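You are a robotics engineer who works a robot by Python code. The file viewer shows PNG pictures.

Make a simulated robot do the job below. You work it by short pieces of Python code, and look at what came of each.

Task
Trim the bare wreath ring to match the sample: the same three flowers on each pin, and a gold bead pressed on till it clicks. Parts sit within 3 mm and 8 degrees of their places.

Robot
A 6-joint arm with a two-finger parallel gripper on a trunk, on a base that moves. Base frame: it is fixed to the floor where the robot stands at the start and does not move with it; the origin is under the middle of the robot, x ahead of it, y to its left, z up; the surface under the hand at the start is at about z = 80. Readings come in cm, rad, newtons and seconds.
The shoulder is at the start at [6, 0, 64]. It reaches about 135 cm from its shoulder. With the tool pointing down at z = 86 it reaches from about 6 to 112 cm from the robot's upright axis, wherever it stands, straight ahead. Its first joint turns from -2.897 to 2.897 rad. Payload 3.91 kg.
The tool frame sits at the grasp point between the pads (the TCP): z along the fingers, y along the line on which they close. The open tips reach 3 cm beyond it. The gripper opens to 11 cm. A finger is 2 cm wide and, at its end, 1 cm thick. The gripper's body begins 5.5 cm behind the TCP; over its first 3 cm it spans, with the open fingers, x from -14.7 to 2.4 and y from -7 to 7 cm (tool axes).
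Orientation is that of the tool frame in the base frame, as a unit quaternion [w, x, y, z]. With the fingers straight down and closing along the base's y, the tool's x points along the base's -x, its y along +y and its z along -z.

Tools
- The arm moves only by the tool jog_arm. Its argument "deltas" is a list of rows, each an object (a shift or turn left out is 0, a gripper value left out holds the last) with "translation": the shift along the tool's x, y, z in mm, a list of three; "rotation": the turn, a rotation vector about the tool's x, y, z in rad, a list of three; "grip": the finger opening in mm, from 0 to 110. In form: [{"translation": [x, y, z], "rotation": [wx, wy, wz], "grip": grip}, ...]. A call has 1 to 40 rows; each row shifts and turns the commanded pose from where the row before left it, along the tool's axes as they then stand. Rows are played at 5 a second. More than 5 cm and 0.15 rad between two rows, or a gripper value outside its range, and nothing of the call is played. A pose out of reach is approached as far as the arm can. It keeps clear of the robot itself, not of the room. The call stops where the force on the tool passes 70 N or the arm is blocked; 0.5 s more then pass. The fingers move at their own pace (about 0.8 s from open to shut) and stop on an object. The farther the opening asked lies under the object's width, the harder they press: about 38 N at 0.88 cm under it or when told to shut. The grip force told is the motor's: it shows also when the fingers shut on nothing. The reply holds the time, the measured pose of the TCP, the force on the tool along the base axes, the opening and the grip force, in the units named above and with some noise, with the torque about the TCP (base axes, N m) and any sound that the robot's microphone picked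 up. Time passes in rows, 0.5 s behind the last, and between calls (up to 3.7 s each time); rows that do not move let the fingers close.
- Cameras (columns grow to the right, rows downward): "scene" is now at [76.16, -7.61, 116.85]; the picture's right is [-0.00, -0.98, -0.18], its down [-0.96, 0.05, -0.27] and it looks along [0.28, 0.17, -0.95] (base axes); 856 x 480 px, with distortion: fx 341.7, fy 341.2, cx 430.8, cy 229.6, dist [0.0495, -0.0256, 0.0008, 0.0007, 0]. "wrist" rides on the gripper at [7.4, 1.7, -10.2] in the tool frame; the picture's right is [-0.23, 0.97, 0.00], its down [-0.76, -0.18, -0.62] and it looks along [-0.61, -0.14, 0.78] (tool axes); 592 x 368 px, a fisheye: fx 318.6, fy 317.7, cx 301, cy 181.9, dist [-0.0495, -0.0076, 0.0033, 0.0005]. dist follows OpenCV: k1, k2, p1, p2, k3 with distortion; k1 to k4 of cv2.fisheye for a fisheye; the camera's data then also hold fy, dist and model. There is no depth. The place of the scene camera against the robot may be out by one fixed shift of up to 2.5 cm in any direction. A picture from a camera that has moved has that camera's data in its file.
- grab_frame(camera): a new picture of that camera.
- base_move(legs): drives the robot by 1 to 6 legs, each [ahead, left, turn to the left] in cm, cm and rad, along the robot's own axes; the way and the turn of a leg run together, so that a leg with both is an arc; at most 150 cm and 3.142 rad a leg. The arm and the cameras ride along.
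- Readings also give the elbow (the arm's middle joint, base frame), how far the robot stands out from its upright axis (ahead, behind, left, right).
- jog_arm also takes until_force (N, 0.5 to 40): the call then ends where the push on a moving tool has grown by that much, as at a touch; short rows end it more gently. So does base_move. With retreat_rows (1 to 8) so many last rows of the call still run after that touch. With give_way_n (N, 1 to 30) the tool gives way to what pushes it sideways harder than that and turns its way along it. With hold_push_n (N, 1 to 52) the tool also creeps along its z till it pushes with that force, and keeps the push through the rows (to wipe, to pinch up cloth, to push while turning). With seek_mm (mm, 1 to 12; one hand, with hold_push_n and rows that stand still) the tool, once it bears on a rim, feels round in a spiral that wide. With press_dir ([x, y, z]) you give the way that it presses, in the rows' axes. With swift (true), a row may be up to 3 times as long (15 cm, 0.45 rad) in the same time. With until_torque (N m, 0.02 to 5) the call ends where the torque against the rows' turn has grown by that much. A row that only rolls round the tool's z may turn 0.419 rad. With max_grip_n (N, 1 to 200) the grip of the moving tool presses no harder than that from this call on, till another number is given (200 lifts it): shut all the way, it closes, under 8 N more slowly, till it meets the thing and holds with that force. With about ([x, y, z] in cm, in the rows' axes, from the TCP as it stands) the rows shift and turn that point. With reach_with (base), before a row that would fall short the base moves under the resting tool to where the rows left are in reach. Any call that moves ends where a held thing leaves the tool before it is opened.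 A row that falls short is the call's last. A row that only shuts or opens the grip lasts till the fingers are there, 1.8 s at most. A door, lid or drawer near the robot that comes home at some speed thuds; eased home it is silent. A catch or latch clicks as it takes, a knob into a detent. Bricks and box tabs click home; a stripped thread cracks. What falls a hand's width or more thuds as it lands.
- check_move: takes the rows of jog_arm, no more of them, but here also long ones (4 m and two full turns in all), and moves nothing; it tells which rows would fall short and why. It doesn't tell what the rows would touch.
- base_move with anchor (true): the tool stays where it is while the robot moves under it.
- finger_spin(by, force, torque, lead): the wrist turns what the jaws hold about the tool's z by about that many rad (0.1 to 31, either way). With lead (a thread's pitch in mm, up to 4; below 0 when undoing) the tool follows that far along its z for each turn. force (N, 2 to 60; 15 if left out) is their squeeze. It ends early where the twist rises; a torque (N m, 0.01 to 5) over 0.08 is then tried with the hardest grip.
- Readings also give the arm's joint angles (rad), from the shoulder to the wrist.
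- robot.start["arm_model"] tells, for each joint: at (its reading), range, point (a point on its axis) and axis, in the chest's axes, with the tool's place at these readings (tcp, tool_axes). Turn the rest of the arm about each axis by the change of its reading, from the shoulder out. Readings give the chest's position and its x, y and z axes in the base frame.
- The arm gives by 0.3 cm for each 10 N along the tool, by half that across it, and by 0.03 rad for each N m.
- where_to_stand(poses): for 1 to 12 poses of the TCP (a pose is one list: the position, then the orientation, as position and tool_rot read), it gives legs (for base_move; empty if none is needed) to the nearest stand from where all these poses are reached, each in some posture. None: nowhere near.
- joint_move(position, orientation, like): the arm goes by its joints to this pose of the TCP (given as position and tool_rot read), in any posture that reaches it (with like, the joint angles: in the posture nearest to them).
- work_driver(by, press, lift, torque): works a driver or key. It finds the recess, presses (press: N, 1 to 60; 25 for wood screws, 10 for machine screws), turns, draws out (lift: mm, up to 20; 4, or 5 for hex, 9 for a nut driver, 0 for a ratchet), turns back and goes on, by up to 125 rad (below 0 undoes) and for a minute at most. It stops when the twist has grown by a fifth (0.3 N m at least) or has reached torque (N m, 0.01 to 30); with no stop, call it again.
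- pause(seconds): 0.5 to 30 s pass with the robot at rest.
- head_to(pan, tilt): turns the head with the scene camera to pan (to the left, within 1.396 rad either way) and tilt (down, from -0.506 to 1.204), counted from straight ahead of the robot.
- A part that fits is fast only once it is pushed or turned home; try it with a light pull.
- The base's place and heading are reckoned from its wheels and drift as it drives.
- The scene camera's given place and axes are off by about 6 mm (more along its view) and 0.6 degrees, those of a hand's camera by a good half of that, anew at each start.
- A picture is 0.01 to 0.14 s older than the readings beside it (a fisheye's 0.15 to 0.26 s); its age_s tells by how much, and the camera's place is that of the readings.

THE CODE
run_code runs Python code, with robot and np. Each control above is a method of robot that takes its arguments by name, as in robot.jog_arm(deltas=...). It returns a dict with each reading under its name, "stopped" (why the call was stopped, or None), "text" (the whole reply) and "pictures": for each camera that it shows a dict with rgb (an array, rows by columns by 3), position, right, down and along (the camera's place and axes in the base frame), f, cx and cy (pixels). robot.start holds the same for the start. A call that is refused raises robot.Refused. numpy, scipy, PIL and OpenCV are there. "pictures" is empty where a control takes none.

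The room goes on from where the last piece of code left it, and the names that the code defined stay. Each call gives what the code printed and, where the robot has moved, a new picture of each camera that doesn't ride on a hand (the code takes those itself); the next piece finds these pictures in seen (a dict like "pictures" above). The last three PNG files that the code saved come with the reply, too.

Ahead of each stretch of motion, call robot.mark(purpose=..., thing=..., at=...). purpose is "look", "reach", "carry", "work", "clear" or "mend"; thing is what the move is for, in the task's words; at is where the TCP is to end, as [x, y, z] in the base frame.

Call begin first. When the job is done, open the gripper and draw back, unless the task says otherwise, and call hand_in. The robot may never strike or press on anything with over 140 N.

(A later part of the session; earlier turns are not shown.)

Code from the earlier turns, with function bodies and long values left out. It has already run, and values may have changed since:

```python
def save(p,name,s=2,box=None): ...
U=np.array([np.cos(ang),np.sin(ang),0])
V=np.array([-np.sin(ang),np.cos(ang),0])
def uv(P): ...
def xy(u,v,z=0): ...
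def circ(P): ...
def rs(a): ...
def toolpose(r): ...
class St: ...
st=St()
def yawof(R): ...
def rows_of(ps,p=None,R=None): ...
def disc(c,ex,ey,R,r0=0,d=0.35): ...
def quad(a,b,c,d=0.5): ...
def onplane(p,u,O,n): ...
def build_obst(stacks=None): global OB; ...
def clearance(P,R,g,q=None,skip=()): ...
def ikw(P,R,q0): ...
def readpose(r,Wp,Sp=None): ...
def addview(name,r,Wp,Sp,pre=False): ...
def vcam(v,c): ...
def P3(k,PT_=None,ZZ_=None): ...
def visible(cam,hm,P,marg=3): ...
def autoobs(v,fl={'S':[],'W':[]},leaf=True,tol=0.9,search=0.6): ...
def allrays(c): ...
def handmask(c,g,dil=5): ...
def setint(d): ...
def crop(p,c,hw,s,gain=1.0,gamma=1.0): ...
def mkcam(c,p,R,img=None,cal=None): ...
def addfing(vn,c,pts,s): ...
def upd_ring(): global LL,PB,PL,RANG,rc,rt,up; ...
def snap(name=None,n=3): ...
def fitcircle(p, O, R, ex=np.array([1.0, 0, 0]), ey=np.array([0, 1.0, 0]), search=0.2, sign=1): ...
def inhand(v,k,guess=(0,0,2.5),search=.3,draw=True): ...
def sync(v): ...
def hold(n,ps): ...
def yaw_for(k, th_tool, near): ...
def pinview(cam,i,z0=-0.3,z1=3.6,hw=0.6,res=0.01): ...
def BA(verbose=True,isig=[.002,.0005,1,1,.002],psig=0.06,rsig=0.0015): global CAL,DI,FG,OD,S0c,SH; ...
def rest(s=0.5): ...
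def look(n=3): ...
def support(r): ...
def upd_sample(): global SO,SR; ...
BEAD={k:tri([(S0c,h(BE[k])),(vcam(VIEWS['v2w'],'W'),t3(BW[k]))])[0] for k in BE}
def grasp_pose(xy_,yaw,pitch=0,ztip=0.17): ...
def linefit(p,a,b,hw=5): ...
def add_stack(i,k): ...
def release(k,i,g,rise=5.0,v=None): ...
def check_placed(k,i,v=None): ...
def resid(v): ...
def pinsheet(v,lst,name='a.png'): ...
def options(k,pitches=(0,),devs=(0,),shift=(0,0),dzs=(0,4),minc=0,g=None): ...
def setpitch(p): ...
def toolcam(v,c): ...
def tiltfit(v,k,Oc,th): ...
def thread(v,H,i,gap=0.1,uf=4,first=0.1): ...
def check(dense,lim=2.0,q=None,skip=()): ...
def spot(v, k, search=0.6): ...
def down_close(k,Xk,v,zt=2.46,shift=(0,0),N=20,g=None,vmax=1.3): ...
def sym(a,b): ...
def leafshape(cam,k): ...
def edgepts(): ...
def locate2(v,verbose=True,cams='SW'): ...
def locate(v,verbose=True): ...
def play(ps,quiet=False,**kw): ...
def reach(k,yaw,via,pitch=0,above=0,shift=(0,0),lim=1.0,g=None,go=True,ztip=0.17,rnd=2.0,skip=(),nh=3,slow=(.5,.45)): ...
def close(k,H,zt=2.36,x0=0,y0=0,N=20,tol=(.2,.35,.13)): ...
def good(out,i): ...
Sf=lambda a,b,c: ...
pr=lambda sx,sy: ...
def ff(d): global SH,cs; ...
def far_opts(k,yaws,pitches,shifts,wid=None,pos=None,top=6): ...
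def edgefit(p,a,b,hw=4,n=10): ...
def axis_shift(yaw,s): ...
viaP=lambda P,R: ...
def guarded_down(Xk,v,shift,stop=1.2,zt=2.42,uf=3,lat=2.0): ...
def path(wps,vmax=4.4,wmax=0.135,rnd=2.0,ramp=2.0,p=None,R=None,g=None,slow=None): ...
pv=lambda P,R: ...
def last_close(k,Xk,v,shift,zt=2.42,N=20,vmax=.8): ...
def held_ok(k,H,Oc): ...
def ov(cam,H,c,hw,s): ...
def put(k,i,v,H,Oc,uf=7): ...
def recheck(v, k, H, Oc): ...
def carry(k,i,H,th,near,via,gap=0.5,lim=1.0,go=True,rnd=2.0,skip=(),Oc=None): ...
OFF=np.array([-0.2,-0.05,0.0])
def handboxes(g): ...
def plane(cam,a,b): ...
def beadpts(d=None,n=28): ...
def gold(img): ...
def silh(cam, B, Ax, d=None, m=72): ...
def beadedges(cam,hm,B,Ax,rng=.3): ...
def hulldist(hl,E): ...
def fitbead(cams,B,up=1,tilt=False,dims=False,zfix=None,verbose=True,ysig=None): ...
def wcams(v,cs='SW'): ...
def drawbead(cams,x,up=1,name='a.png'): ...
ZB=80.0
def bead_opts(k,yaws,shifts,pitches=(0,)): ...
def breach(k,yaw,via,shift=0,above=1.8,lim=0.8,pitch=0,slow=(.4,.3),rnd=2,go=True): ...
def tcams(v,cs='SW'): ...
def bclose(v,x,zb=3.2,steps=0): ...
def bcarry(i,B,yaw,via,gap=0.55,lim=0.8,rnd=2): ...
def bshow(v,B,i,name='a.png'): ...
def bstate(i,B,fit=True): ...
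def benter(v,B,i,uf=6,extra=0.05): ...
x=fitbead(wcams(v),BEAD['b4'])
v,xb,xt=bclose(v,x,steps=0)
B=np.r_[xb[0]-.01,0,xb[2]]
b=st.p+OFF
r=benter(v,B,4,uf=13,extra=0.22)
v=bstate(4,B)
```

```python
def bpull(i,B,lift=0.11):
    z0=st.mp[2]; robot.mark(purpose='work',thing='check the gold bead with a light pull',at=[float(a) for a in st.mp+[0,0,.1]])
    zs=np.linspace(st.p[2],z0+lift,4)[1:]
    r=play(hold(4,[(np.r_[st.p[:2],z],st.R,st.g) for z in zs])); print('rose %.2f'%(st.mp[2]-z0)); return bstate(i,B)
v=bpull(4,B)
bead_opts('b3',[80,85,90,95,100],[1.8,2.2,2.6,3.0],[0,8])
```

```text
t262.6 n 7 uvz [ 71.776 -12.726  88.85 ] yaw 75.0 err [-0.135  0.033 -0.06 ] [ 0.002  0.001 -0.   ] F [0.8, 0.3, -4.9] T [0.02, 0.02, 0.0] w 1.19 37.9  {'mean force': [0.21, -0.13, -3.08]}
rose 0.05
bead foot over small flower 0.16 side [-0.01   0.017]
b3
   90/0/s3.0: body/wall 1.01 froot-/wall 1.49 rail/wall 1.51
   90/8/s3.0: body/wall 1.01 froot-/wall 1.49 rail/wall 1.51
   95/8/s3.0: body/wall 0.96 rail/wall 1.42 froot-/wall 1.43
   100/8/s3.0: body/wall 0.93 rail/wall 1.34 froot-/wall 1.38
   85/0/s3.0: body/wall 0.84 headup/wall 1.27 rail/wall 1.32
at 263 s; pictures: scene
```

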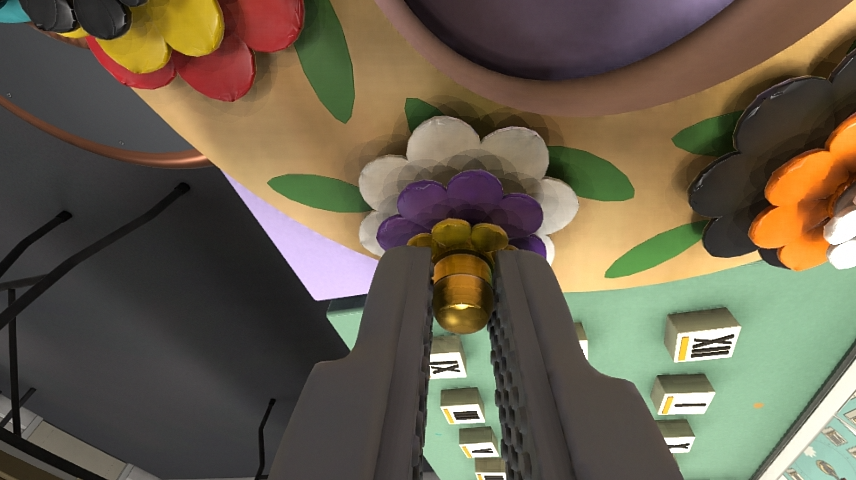

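```python
bead_opts('b3',[110,120,130,140,150,158,-131,-120],[0,1.],[10,15,20,25])
bead_opts('b3',[0,20,40,60,-20,-40],[0,1.],[-10,-20,-30])
bead_opts('b2',[80,90,100,110,120],[0,.5,.9],[0,8])
bead_opts('b1',[80,85,90,95,100],[0.9,1.3,1.7,2.0],[0,8,-8])
print(uv(st.p),ZB,BEAD)
```

```text
b3
   158/25/s1.0: cam/wall 1.52 finger-/wall 2.40 neck/sring 2.53
   150/25/s1.0: neck/sring 1.49 cam/wall 1.84 finger-/wall 2.19
   140/25/s1.0: neck/sstack 1.43 neck/sring 1.61 finger-/wall 1.97
   150/25/s0.0: cam/wall 1.35 neck/sring 1.49 neck/sstack 1.55
   140/20/s1.0: cam/wall 1.32 rail/wall 1.65 finger-/wall 1.94
b3
   0/-30/s0.0: neck/wall 0.06 headlow/wall 0.87 headup/wall 3.08
   0/-30/s1.0: neck/wall 0.06 headlow/wall 0.87 headup/wall 3.08
   20/-30/s1.0: neck/wall -0.31 headlow/wall -0.09 headup/wall 1.71
   -20/-30/s1.0: neck/wall -0.32 headlow/wall -0.30 headup/wall 1.50
   40/-30/s1.0: headlow/wall -0.38 neck/wall -0.32 headup/wall 0.63
b2
   90/0/s0.9: body/wall 0.58 rail/wall 1.08 headup/wall 1.48
   90/8/s0.9: body/wall 0.58 rail/wall 1.08 body/sstack 1.41
   100/8/s0.9: body/wall 0.55 headlow/sstack 0.63 headup/sstack 0.63
   100/0/s0.9: body/wall 0.31 headlow/sstack 0.63 headup/sstack 0.65
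   80/0/s0.9: headup/wall 0.25 body/wall 0.29 headlow/wall 0.73
b1
   90/-8/s1.7: body/sstack 0.54 body/wall 0.56 headlow/sstack 0.83
   90/8/s1.7: body/sstack 0.53 body/wall 0.56 rail/sstack 1.03
   90/0/s1.7: body/sstack 0.53 body/wall 0.56 rail/sstack 1.03
   85/-8/s1.7: body/wall 0.51 body/sstack 0.57 headlow/sstack 0.96
   80/-8/s1.7: headup/wall 0.48 body/wall 0.50 body/sstack 0.53
[ 71.915 -12.733  88.91 ] 80.0 {'b1': array([107.068,  10.064,  80.809]), 'b2': array([102.882,  -7.502,  80.601]), 'b3': array([102.427, -18.823,  80.   ]), 'b4': array([ 92.299, -33.147,  80.   ]), 'b5': array([ 87.93 , -32.445,  80.   ])}
at 263 s; pictures: none, as the robot has not moved
```

```python
p_sv,g_sv=st.p.copy(),st.g
st.p=st.p+[0,0,3.0]; st.g=24
b=st.p+OFF
via3=lambda P,R:[(b+[0,0,1.2]+2*U,None),(xy(88,-5,93.5),R),(P+[0,0,6.5]-2.5*U-1*V,R)]
breach('b3',90,via3,shift=2.6,pitch=0,go=False)
st.p,st.g=p_sv,g_sv; setpitch(8)
```

```text
clear: body/wall 0.6@38, rail/wall 1.1@38, froot-/wall 1.3@38, headup/wall 1.5@38, finger-/wall 1.8@38, headlow/wall 1.9@38 | n 40 joint margin 0.44
at 263 s; pictures: none, as the robot has not moved
```

```python
r=release('b4',4,24,rise=3.0)
b=st.p+OFF
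v=breach('b3',90,via3,shift=2.65,pitch=0,lim=0.5)
x=fitbead(wcams(v),BEAD['b3']); print(uv(x[:3])); drawbead(wcams(v),x,1); save(v['W']['rgb'],'w.png') if False else None
```

```text
t265.5 n 4 uvz [ 71.718 -12.849  91.93 ] yaw 75.0 err [-0.215 -0.077  0.02 ] [ 0. -0. -0.] F [0.7, -0.5, -0.1] T [0.0, 0.0, 0.01] w 2.38 0.0  
clear: body/wall 0.7@38, rail/wall 1.2@38, froot-/wall 1.3@38, headup/wall 1.6@38, finger-/wall 1.8@38, finger-/stacks 1.9@0, finger+/stacks 1.9@0, headlow/wall 2.0@38 | n 40 joint margin 0.44
t269.0 n 17 uvz [101.424   0.545  84.95 ] yaw 89.9 err [-0.293 -0.193 -0.05 ] [ 0.001 -0.002 -0.001] F [0.5, -0.3, 0.4] T [-0.01, -0.03, -0.05] w 7.64 0.0  {'mean force': [0.34, -0.26, 0.11]}
bead [102.411 -18.818  79.944] tilt [ 0. -0.] dims [0.608 1.42  0.55 ] n [72, 72] rms 0.66
[104.123   0.706  79.944]
at 269 s; pictures: scene, a.png
```

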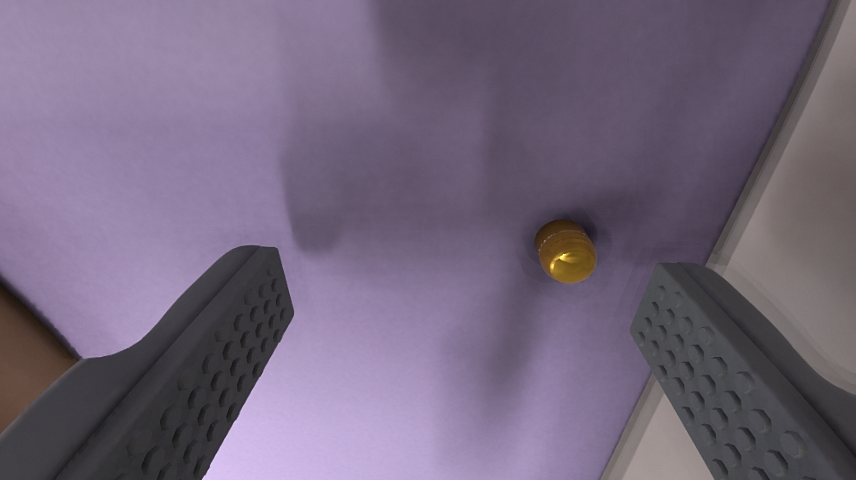

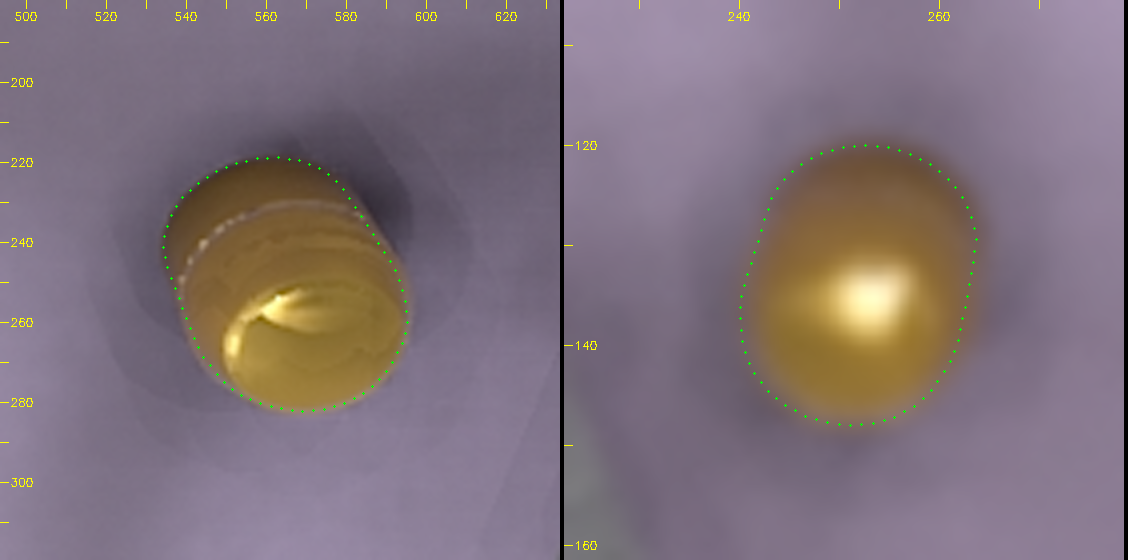

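```python
v,xb,xt=bclose(v,x,zb=3.18,steps=7)
```

```text
d [ 0.05   0.138 -1.865]
t272.1 n 12 uvz [101.695   0.942  83.   ] yaw 90.1 err [-0.004  0.009 -0.135] [0.006 0.002 0.002] F [1.1, -1.3, 1.8] T [0.0, -0.07, -0.02] w 1.2 38.3  {'mean force': [-0.08, -0.11, 0.66]}
bead [-0.016 -0.015  3.027] tilt [ 0. -0.] dims [0.607 1.42  0.55 ] n [51, 21] rms 0.68
bead [-0.02  -0.019  3.026] tilt [ 0.8 -0.6] dims [0.608 1.42  0.55 ] n [51, 22] rms 0.68
at 272 s; pictures: scene, a.png
```

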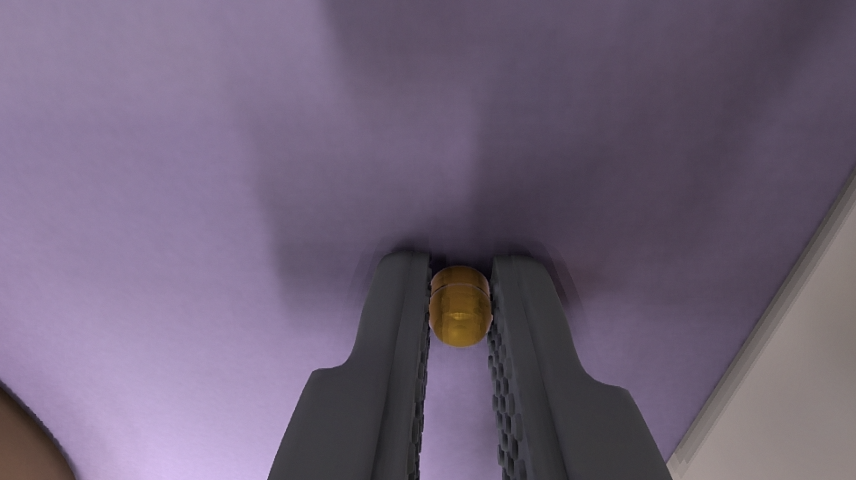

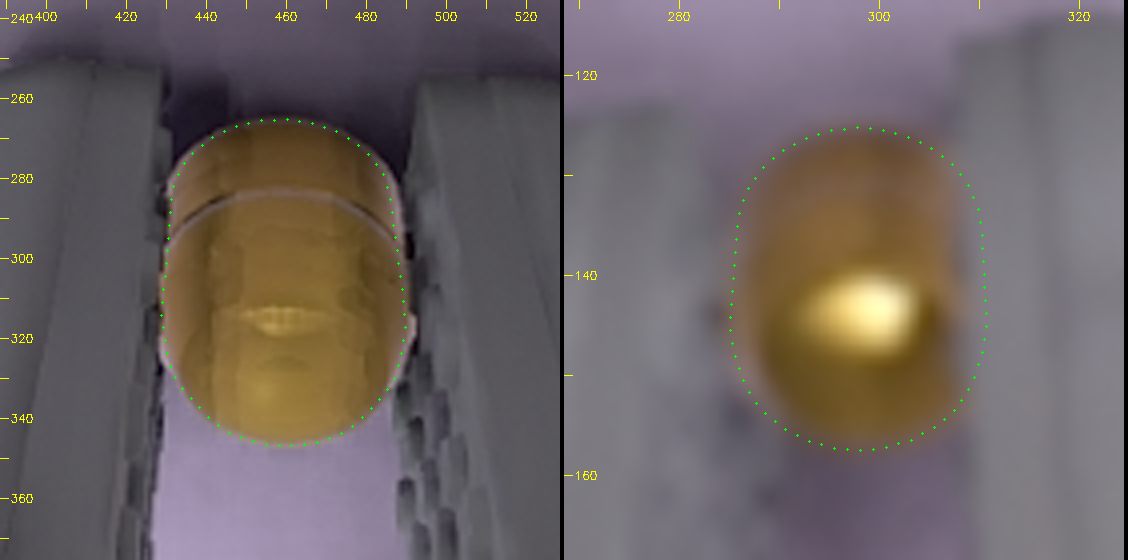

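```python
B=np.r_[xb[0],0,xb[2]]; b=st.p+OFF
v=bcarry(3,B,90,lambda P,R:[(b+[0,0,9.5]-4*U-2*V,None),(P+[0,0,3.2]+2*U,R),(P+[0,0,1.8],R)],lim=0.5)
if v: bshow(v,B,3)
```

```text
clear: body/wall 0.6@0, rail/wall 1.1@0, headup/wall 1.5@0, finger+/pins 1.9@41, headlow/wall 1.9@0 | n 42 joint margin 0.35
end {'finger+/pins': 0.8, 'finger-/pins': 0.8, 'finger+/stacks': 1.4, 'finger-/stacks': 1.4}
t275.8 n 18 uvz [67.672 -5.996 89.45 ] yaw 90.1 err [-0.218 -0.2   -0.175] [-0.004  0.002  0.002] F [-0.3, -0.2, -0.5] T [-0.01, 0.01, 0.0] w 1.2 37.8  {'mean force': [0.07, -0.26, -0.2]}
locate2 [('S', 83, 8), ('W', 124, 11)] d [0.049 0.098 0.019] [ 2.705 -1.378 -2.503] [ 0.017 -0.02 ] rms 0.52
pin top in tool [-0.008 -0.026  3.484] bead [-0.016  0.     3.027]
at 276 s; pictures: scene, a.png
```

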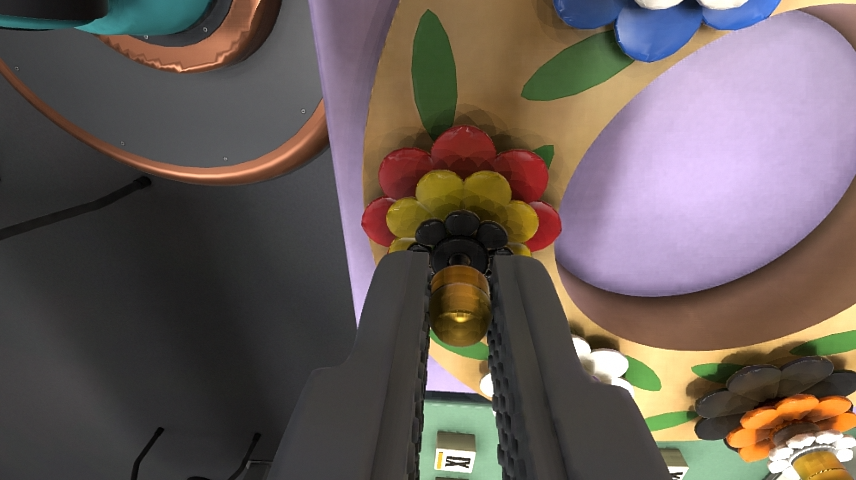

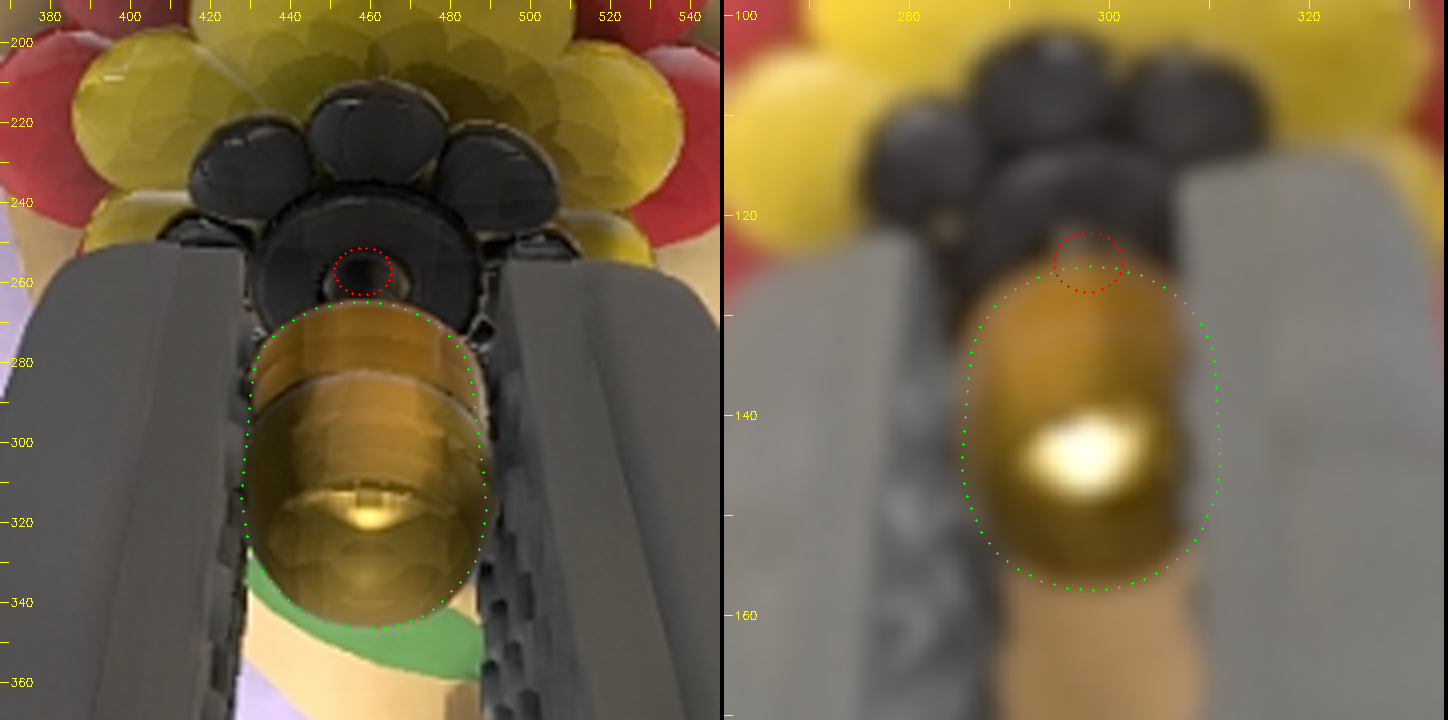

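```python
r=benter(v,B,3,uf=13,extra=0.22); print(r.get('heard'),r.get('mean force'))
v=bstate(3,B)
if r.get('heard'): v=bpull(3,B)
bshow(v,B,3)
```

```text
d [ 0.023 -0.013 -1.377]
t278.2 n 11 uvz [67.705 -6.01  88.55 ] yaw 90.1 err [-0.211 -0.208  0.302] [-0.001  0.004  0.002] F [-3.6, 1.3, 9.2] T [0.06, 0.1, 0.0] w 1.2 38.6  {'mean force': [-2.59, 0.62, 8.59], 'heard': 'snap'}
snap [-2.59, 0.62, 8.59]
bead foot over small flower 0.18 side [-0.009 -0.005]
t279.7 n 7 uvz [67.737 -6.014 88.55 ] yaw 90.1 err [-0.181 -0.218 -0.11 ] [-0.003  0.003  0.002] F [-3.1, 1.1, -0.1] T [0.05, 0.09, -0.04] w 1.2 38.2  {'mean force': [-3.13, 0.12, 0.18]}
rose 0.00
bead foot over small flower 0.17 side [-0.009 -0.006]
at 280 s; pictures: scene, a.png
```

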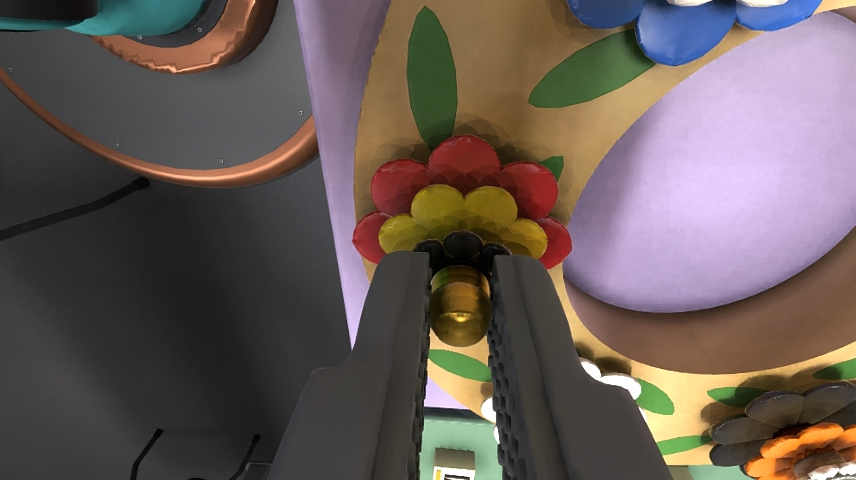

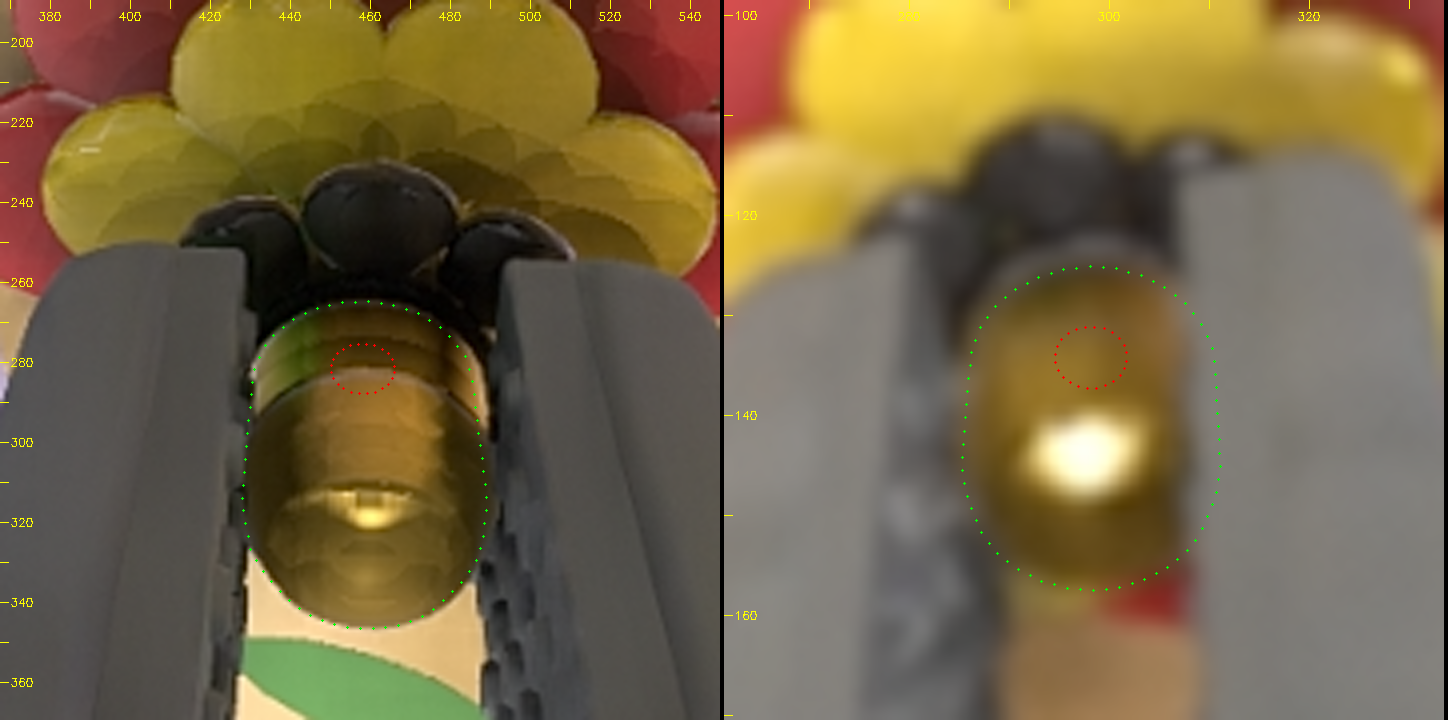

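```python
z0=st.mp[2]; r=play(hold(4,[(st.p+[0,0,.14],st.R,st.g)])); print('rose',st.mp[2]-z0); v=bstate(3,B)
p_sv,g_sv=st.p.copy(),st.g
st.p=st.p+[0,0,3.0]; st.g=24
b=st.p+OFF
via2=lambda P,R:[(b+[0,0,1.2]+2*U,None),(xy(90,-1,93.5),R),(xy(100.3,4,92.5),R),(P+[0,0,5]-0.6*U-1*V,R)]
breach('b2',90,via2,shift=1.05,pitch=0,go=False)
st.p,st.g=p_sv,g_sv; print(uv(BEAD['b2']))
```

```text
t280.8 n 5 uvz [67.725 -6.006 88.55 ] yaw 90.1 err [-0.191 -0.208 -0.25 ] [-0.004  0.002  0.002] F [-0.7, -0.5, -3.8] T [-0.03, 0.05, 0.01] w 1.2 37.6  {'mean force': [-0.69, -0.11, -2.97]}
rose 0.0
bead foot over small flower 0.17 side [-0.01  -0.006]
clear: body/wall 0.7@47, headlow/sstack 0.8@42, rail/wall 1.2@47, headup/sstack 1.4@48, headup/wall 1.6@47 | n 49 joint margin 0.36
[102.465  11.909  80.601]
at 281 s; pictures: scene
```

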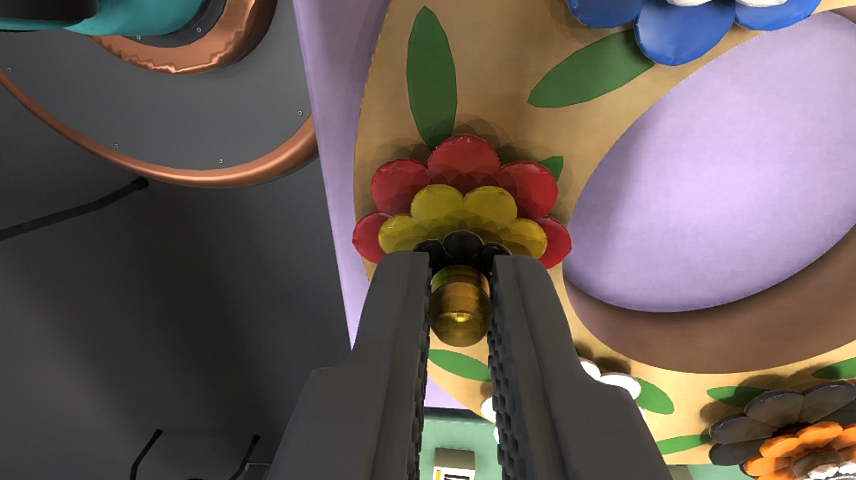

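```python
p_sv,g_sv=st.p.copy(),st.g
st.p=st.p+[0,0,3.0]; st.g=24
b=st.p+OFF
for w1,w2 in (((100.6,2,91),(0,-1.5,3.5)),((100.8,3,90),(0,-1.5,3.0)),((101,1,90),(0,-3,2.6))):
    via2=lambda P,R:[(b+[0,0,1.2]+2*U,None),(xy(90,-3,93),R),(xy(*w1),R),(P+[0,0,w2[2]]+w2[0]*U+w2[1]*V,R)]
    breach('b2',90,via2,shift=1.05,pitch=0,go=False)
st.p,st.g=p_sv,g_sv
```

```text
clear: body/wall 0.7@47, rail/wall 1.2@47, headlow/sstack 1.3@43, headup/sstack 1.4@48, headup/wall 1.6@47 | n 49 joint margin 0.36
clear: body/wall 0.7@46, rail/wall 1.2@46, headlow/sstack 1.3@43, headup/sstack 1.4@47, headup/wall 1.6@46 | n 48 joint margin 0.36
clear: body/wall 0.7@47, rail/wall 1.2@47, headlow/sstack 1.4@44, headup/sstack 1.4@48, headup/wall 1.6@47 | n 49 joint margin 0.36
at 281 s; pictures: none, as the robot has not moved
```

```python
w1,w2=((100.6,2,91),(0,-1.5,3.5))
r=release('b3',3,24,rise=3.0)
b=st.p+OFF
v=breach('b2',90,via2,shift=1.1,pitch=0,lim=0.5,slow=(.4,.25))
x=fitbead(wcams(v),np.r_[BEAD['b2'][:2],80]); print(uv(x[:3])); drawbead(wcams(v),x,1)
```

```text
t282.4 n 4 uvz [67.72  -5.926 91.66 ] yaw 90.1 err [-0.181 -0.128 -0.14 ] [-0.004  0.002  0.002] F [0.2, 0.0, -0.7] T [-0.02, 0.01, 0.01] w 2.38 0.1  
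clear: body/wall 0.8@47, headlow/sstack 1.2@43, rail/wall 1.3@47, headup/sstack 1.4@48, headup/wall 1.7@47, finger+/stacks 1.8@0, finger-/stacks 1.8@0 | n 49 joint margin 0.36
t286.7 n 21 uvz [101.399  11.779  84.96 ] yaw 90.1 err [-0.191 -0.184 -0.04 ] [-0.003  0.003  0.002] F [0.1, 0.3, 0.3] T [-0.04, -0.05, 0.03] w 4.5 0.1  {'mean force': [-0.36, 0.15, 0.37]}
bead [102.967  -7.446  79.932] tilt [ 0. -0.] dims [0.604 1.42  0.55 ] n [72, 72] rms 0.70
[102.538  11.98   79.932]
at 287 s; pictures: scene, a.png
```

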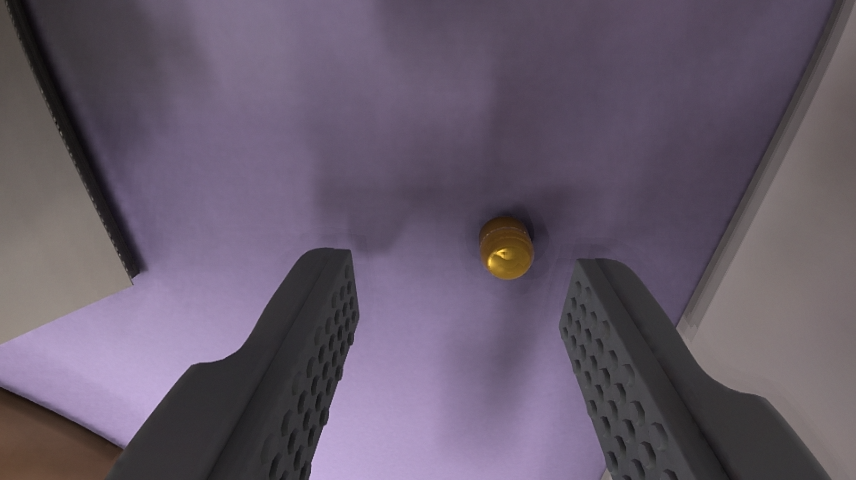

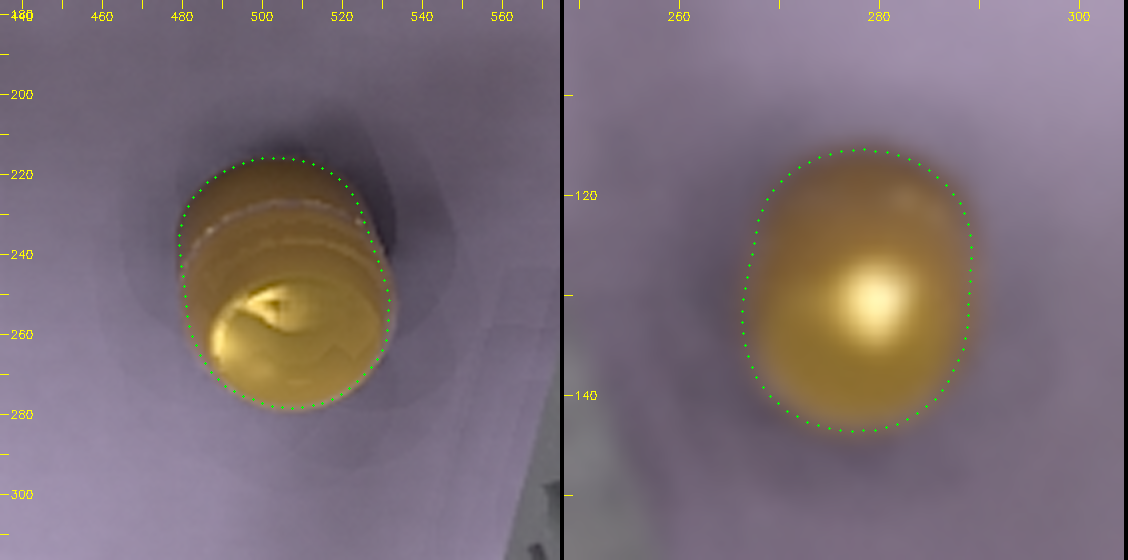

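```python
v,xb,xt=bclose(v,x,zb=3.27,steps=3)
B=np.r_[xb[0],0,xb[2]]; b=st.p+OFF
for yaw in (110,120,130):
    viab=lambda P,R:[(b+[0,0,3.5]-.1*U-1.5*V,None),(xy(100.3,2,91),None),(xy(88,-3,93.5),None),(P+[0,0,3.0]+2*U-1*V,R),(P+[0,0,1.6],R)]
    bcarry(2,B,yaw,viab,lim=99)
```

```text
d [ 0.118  0.175 -1.73 ]
t288.9 n 8 uvz [101.442  11.981  83.18 ] yaw 90.1 err [-0.229 -0.169 -0.09 ] [-0.002 -0.001  0.002] F [0.1, 0.2, 0.5] T [0.03, 0.04, -0.01] w 1.18 38.0  {'mean force': [0.11, 0.14, 0.11]}
bead [ 0.003 -0.054  3.284] tilt [0. 0.] dims [0.61 1.42 0.55] n [54, 23] rms 1.11
bead [ 0.016 -0.054  3.282] tilt [0.1 1.5] dims [0.61 1.42 0.55] n [54, 23] rms 1.10
clear: neck/board -0.2@39, body/wall 0.7@0, headlow/sstack 1.2@5, rail/wall 1.2@0, headup/sstack 1.4@0, headup/wall 1.6@0, headup/board 2.0@42 | n 46 joint margin 0.38
end {'finger+/pins': 0.9, 'finger-/pins': 0.9, 'finger+/stacks': 1.6, 'finger-/stacks': 1.6}
clear: neck/board 0.1@38, body/wall 0.7@0, headlow/sstack 1.2@5, rail/wall 1.2@0, headup/sstack 1.4@0, headup/wall 1.6@0 | n 47 joint margin 0.38
end {'finger+/pins': 0.9, 'finger-/pins': 0.9, 'finger+/stacks': 1.6, 'finger-/stacks': 1.6}
clear: neck/board 0.3@38, body/wall 0.7@0, headlow/sstack 1.2@5, rail/wall 1.2@0, headup/sstack 1.4@0, headup/wall 1.6@0, finger+/pins 1.7@48, finger-/pins 1.8@48 | n 49 joint margin 0.37
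end {'finger+/pins': 0.9, 'finger-/pins': 0.9, 'finger+/stacks': 1.6, 'finger-/stacks': 1.6}
at 289 s; pictures: scene, a.png
```

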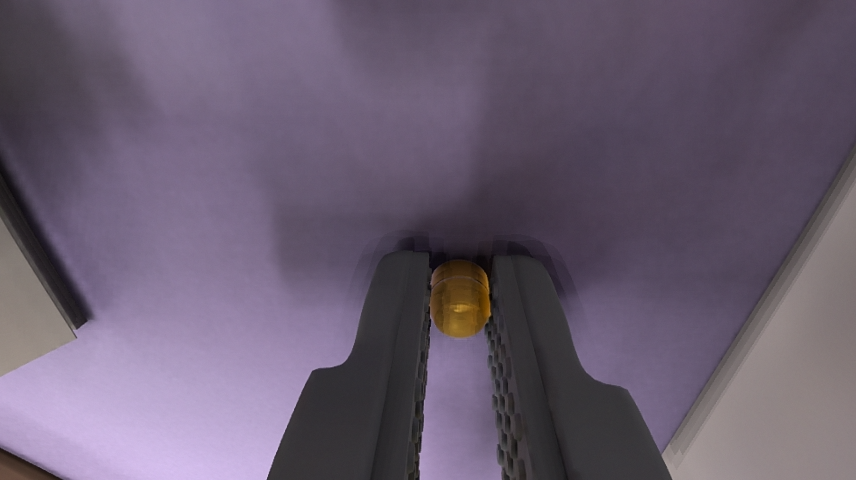

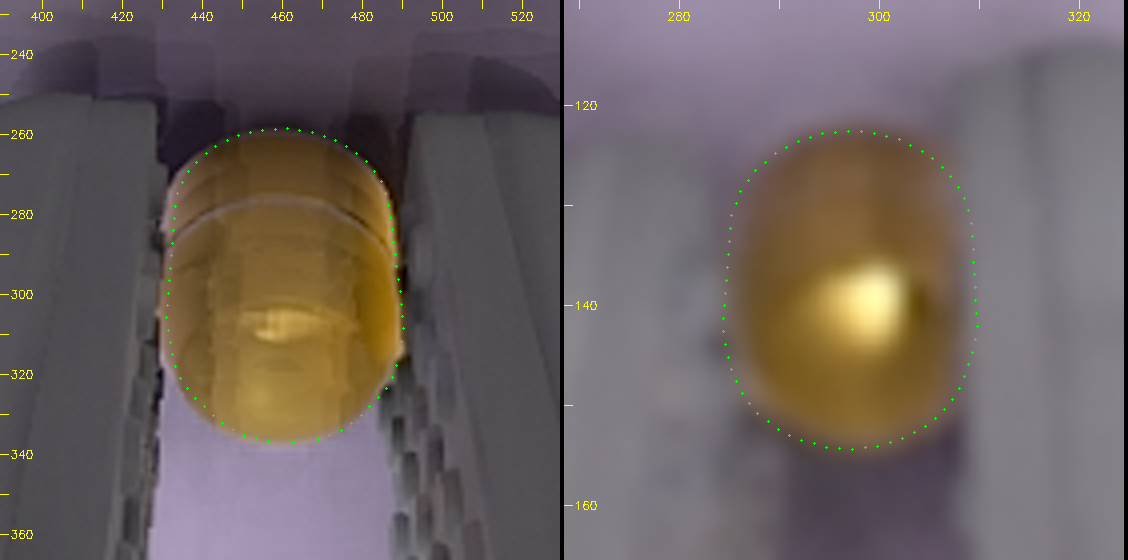

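```python
viab=lambda P,R:[(b+[0,0,3.5]-.1*U-1.5*V,None),(xy(100.3,2,91),None),(xy(88,-4,93.5),None),(P+[0,0,3.2]+3*U-4.5*V,R),(P+[0,0,1.8],R)]
for yaw in (115,125):
    bcarry(2,B,yaw,viab,lim=99)
```

```text
clear: body/wall 0.7@0, headlow/sstack 1.2@5, rail/wall 1.2@0, headup/sstack 1.4@0, headup/wall 1.6@0, finger+/pins 1.9@48, finger-/pins 1.9@48 | n 49 joint margin 0.38
end {'finger+/pins': 0.9, 'finger-/pins': 0.9, 'finger+/stacks': 1.6, 'finger-/stacks': 1.6}
clear: body/wall 0.7@0, headlow/sstack 1.2@5, rail/wall 1.2@0, headup/sstack 1.4@0, headup/wall 1.6@0 | n 50 joint margin 0.38
end {'finger+/pins': 0.9, 'finger-/pins': 0.9, 'finger+/stacks': 1.6, 'finger-/stacks': 1.6}
at 289 s; pictures: none, as the robot has not moved
```

```python
SLOW0=(.9,.3)
v=bcarry(2,B,120,viab,lim=.5); SLOW0=None
xb=fitbead(tcams(v),B,up=-1,ysig=.02); bshow(v,B,2)
```

```text
clear: body/wall 0.7@0, headlow/sstack 1.2@5, rail/wall 1.2@0, headup/sstack 1.4@0, headup/wall 1.6@0, finger+/pins 1.6@49, finger-/pins 1.6@49 | n 50 joint margin 0.37
end {'finger+/pins': 0.9, 'finger-/pins': 0.9, 'finger+/stacks': 1.6, 'finger-/stacks': 1.6}
t293.4 n 22 uvz [71.579  1.326 89.83 ] yaw 119.9 err [-0.279 -0.105 -0.052] [ 0.001  0.002 -0.001] F [0.2, -0.4, -0.7] T [0.0, 0.01, -0.02] w 1.18 37.9  {'mean force': [0.25, 0.07, -0.16]}
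locate2 [('S', 90, 9), ('W', 118, 9)] d [0.039 0.107 0.018] [-0.173 -0.197  0.867] [ 0.018 -0.014] rms 0.61
pin top in tool [ 0.078 -0.046  3.787] bead [0.003 0.    3.284]
bead [ 0.04  -0.022  3.312] tilt [ 0. -0.] dims [0.61 1.42 0.55] n [52, 23] rms 0.99
at 293 s; pictures: scene, a.png
```

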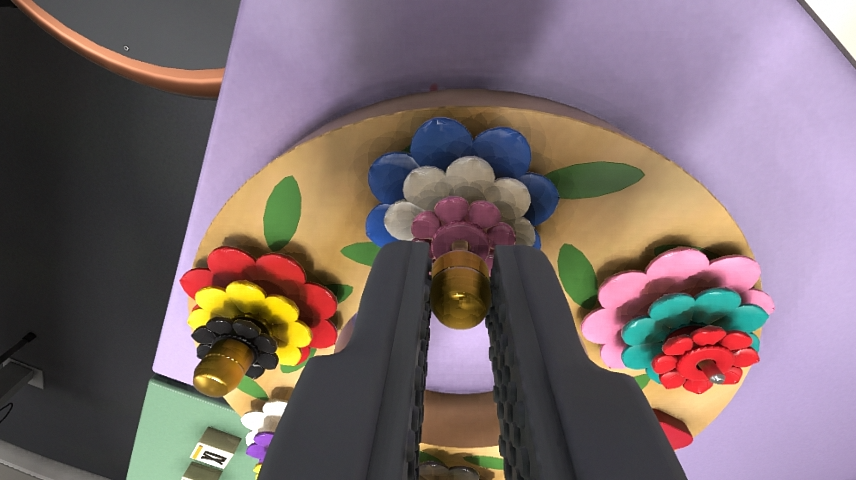

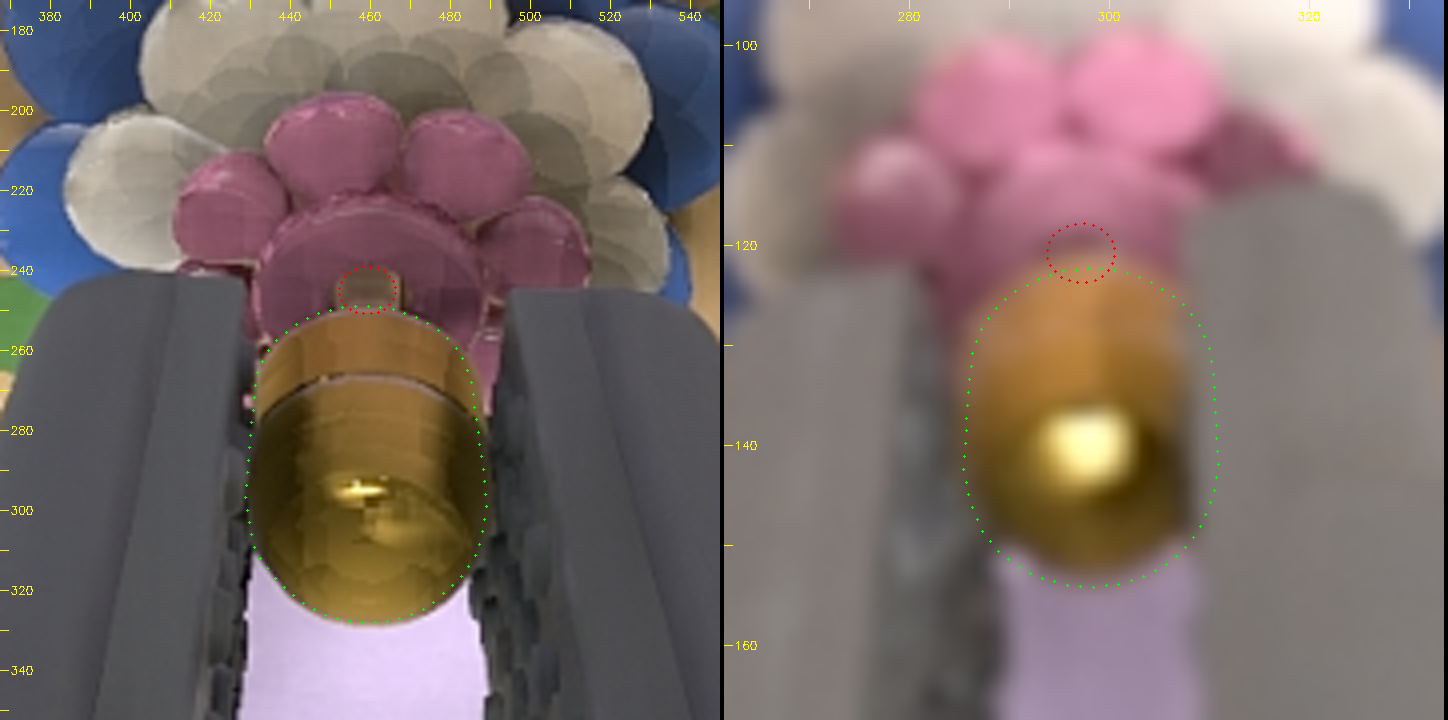

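```python
B=np.array([0.02,-.02,3.29])
def bpull(i,B):
    z0=st.mp[2]; robot.mark(purpose='work',thing='check the gold bead with a light pull',at=[float(a) for a in st.mp+[0,0,.1]])
    dz=(st.r['mean force'][2]+3.5)*0.046 if st.r.get('mean force') and st.r['contact_force'][2]>4 else 0.17
    r=play(hold(4,[(st.p+[0,0,dz*f],st.R,st.g) for f in (.4,.75,1)])); print('rose %.2f'%(st.mp[2]-z0)); return bstate(i,B)
r=benter(v,B,2,uf=14,extra=0.25); print(r.get('heard'),r.get('mean force'))
v=bstate(2,B)
if r.get('heard'): v=bpull(2,B)
bshow(v,B,2)
```

```text
d [ 0.043 -0.046 -1.447]
t296.0 n 12 uvz [71.742  1.276 88.79 ] yaw 119.9 err [-0.172 -0.139  0.355] [ 0.003  0.005 -0.001] F [-3.9, 4.2, 10.5] T [0.12, 0.16, 0.0] w 1.18 38.0  {'mean force': [-3.97, 3.86, 10.87], 'heard': 'snap'}
snap [-3.97, 3.86, 10.87]
bead foot over small flower 0.18 side [-0.001  0.   ]
t297.5 n 7 uvz [71.819  1.402 88.92 ] yaw 119.8 err [-0.072 -0.029 -0.176] [-0.     0.003 -0.004] F [-0.3, 0.1, -4.9] T [0.0, 0.04, -0.01] w 1.18 38.0  {'mean force': [-0.21, 0.9, -3.91]}
rose 0.13
bead foot over small flower 0.19 side [0.007 0.001]
at 298 s; pictures: scene, a.png
```

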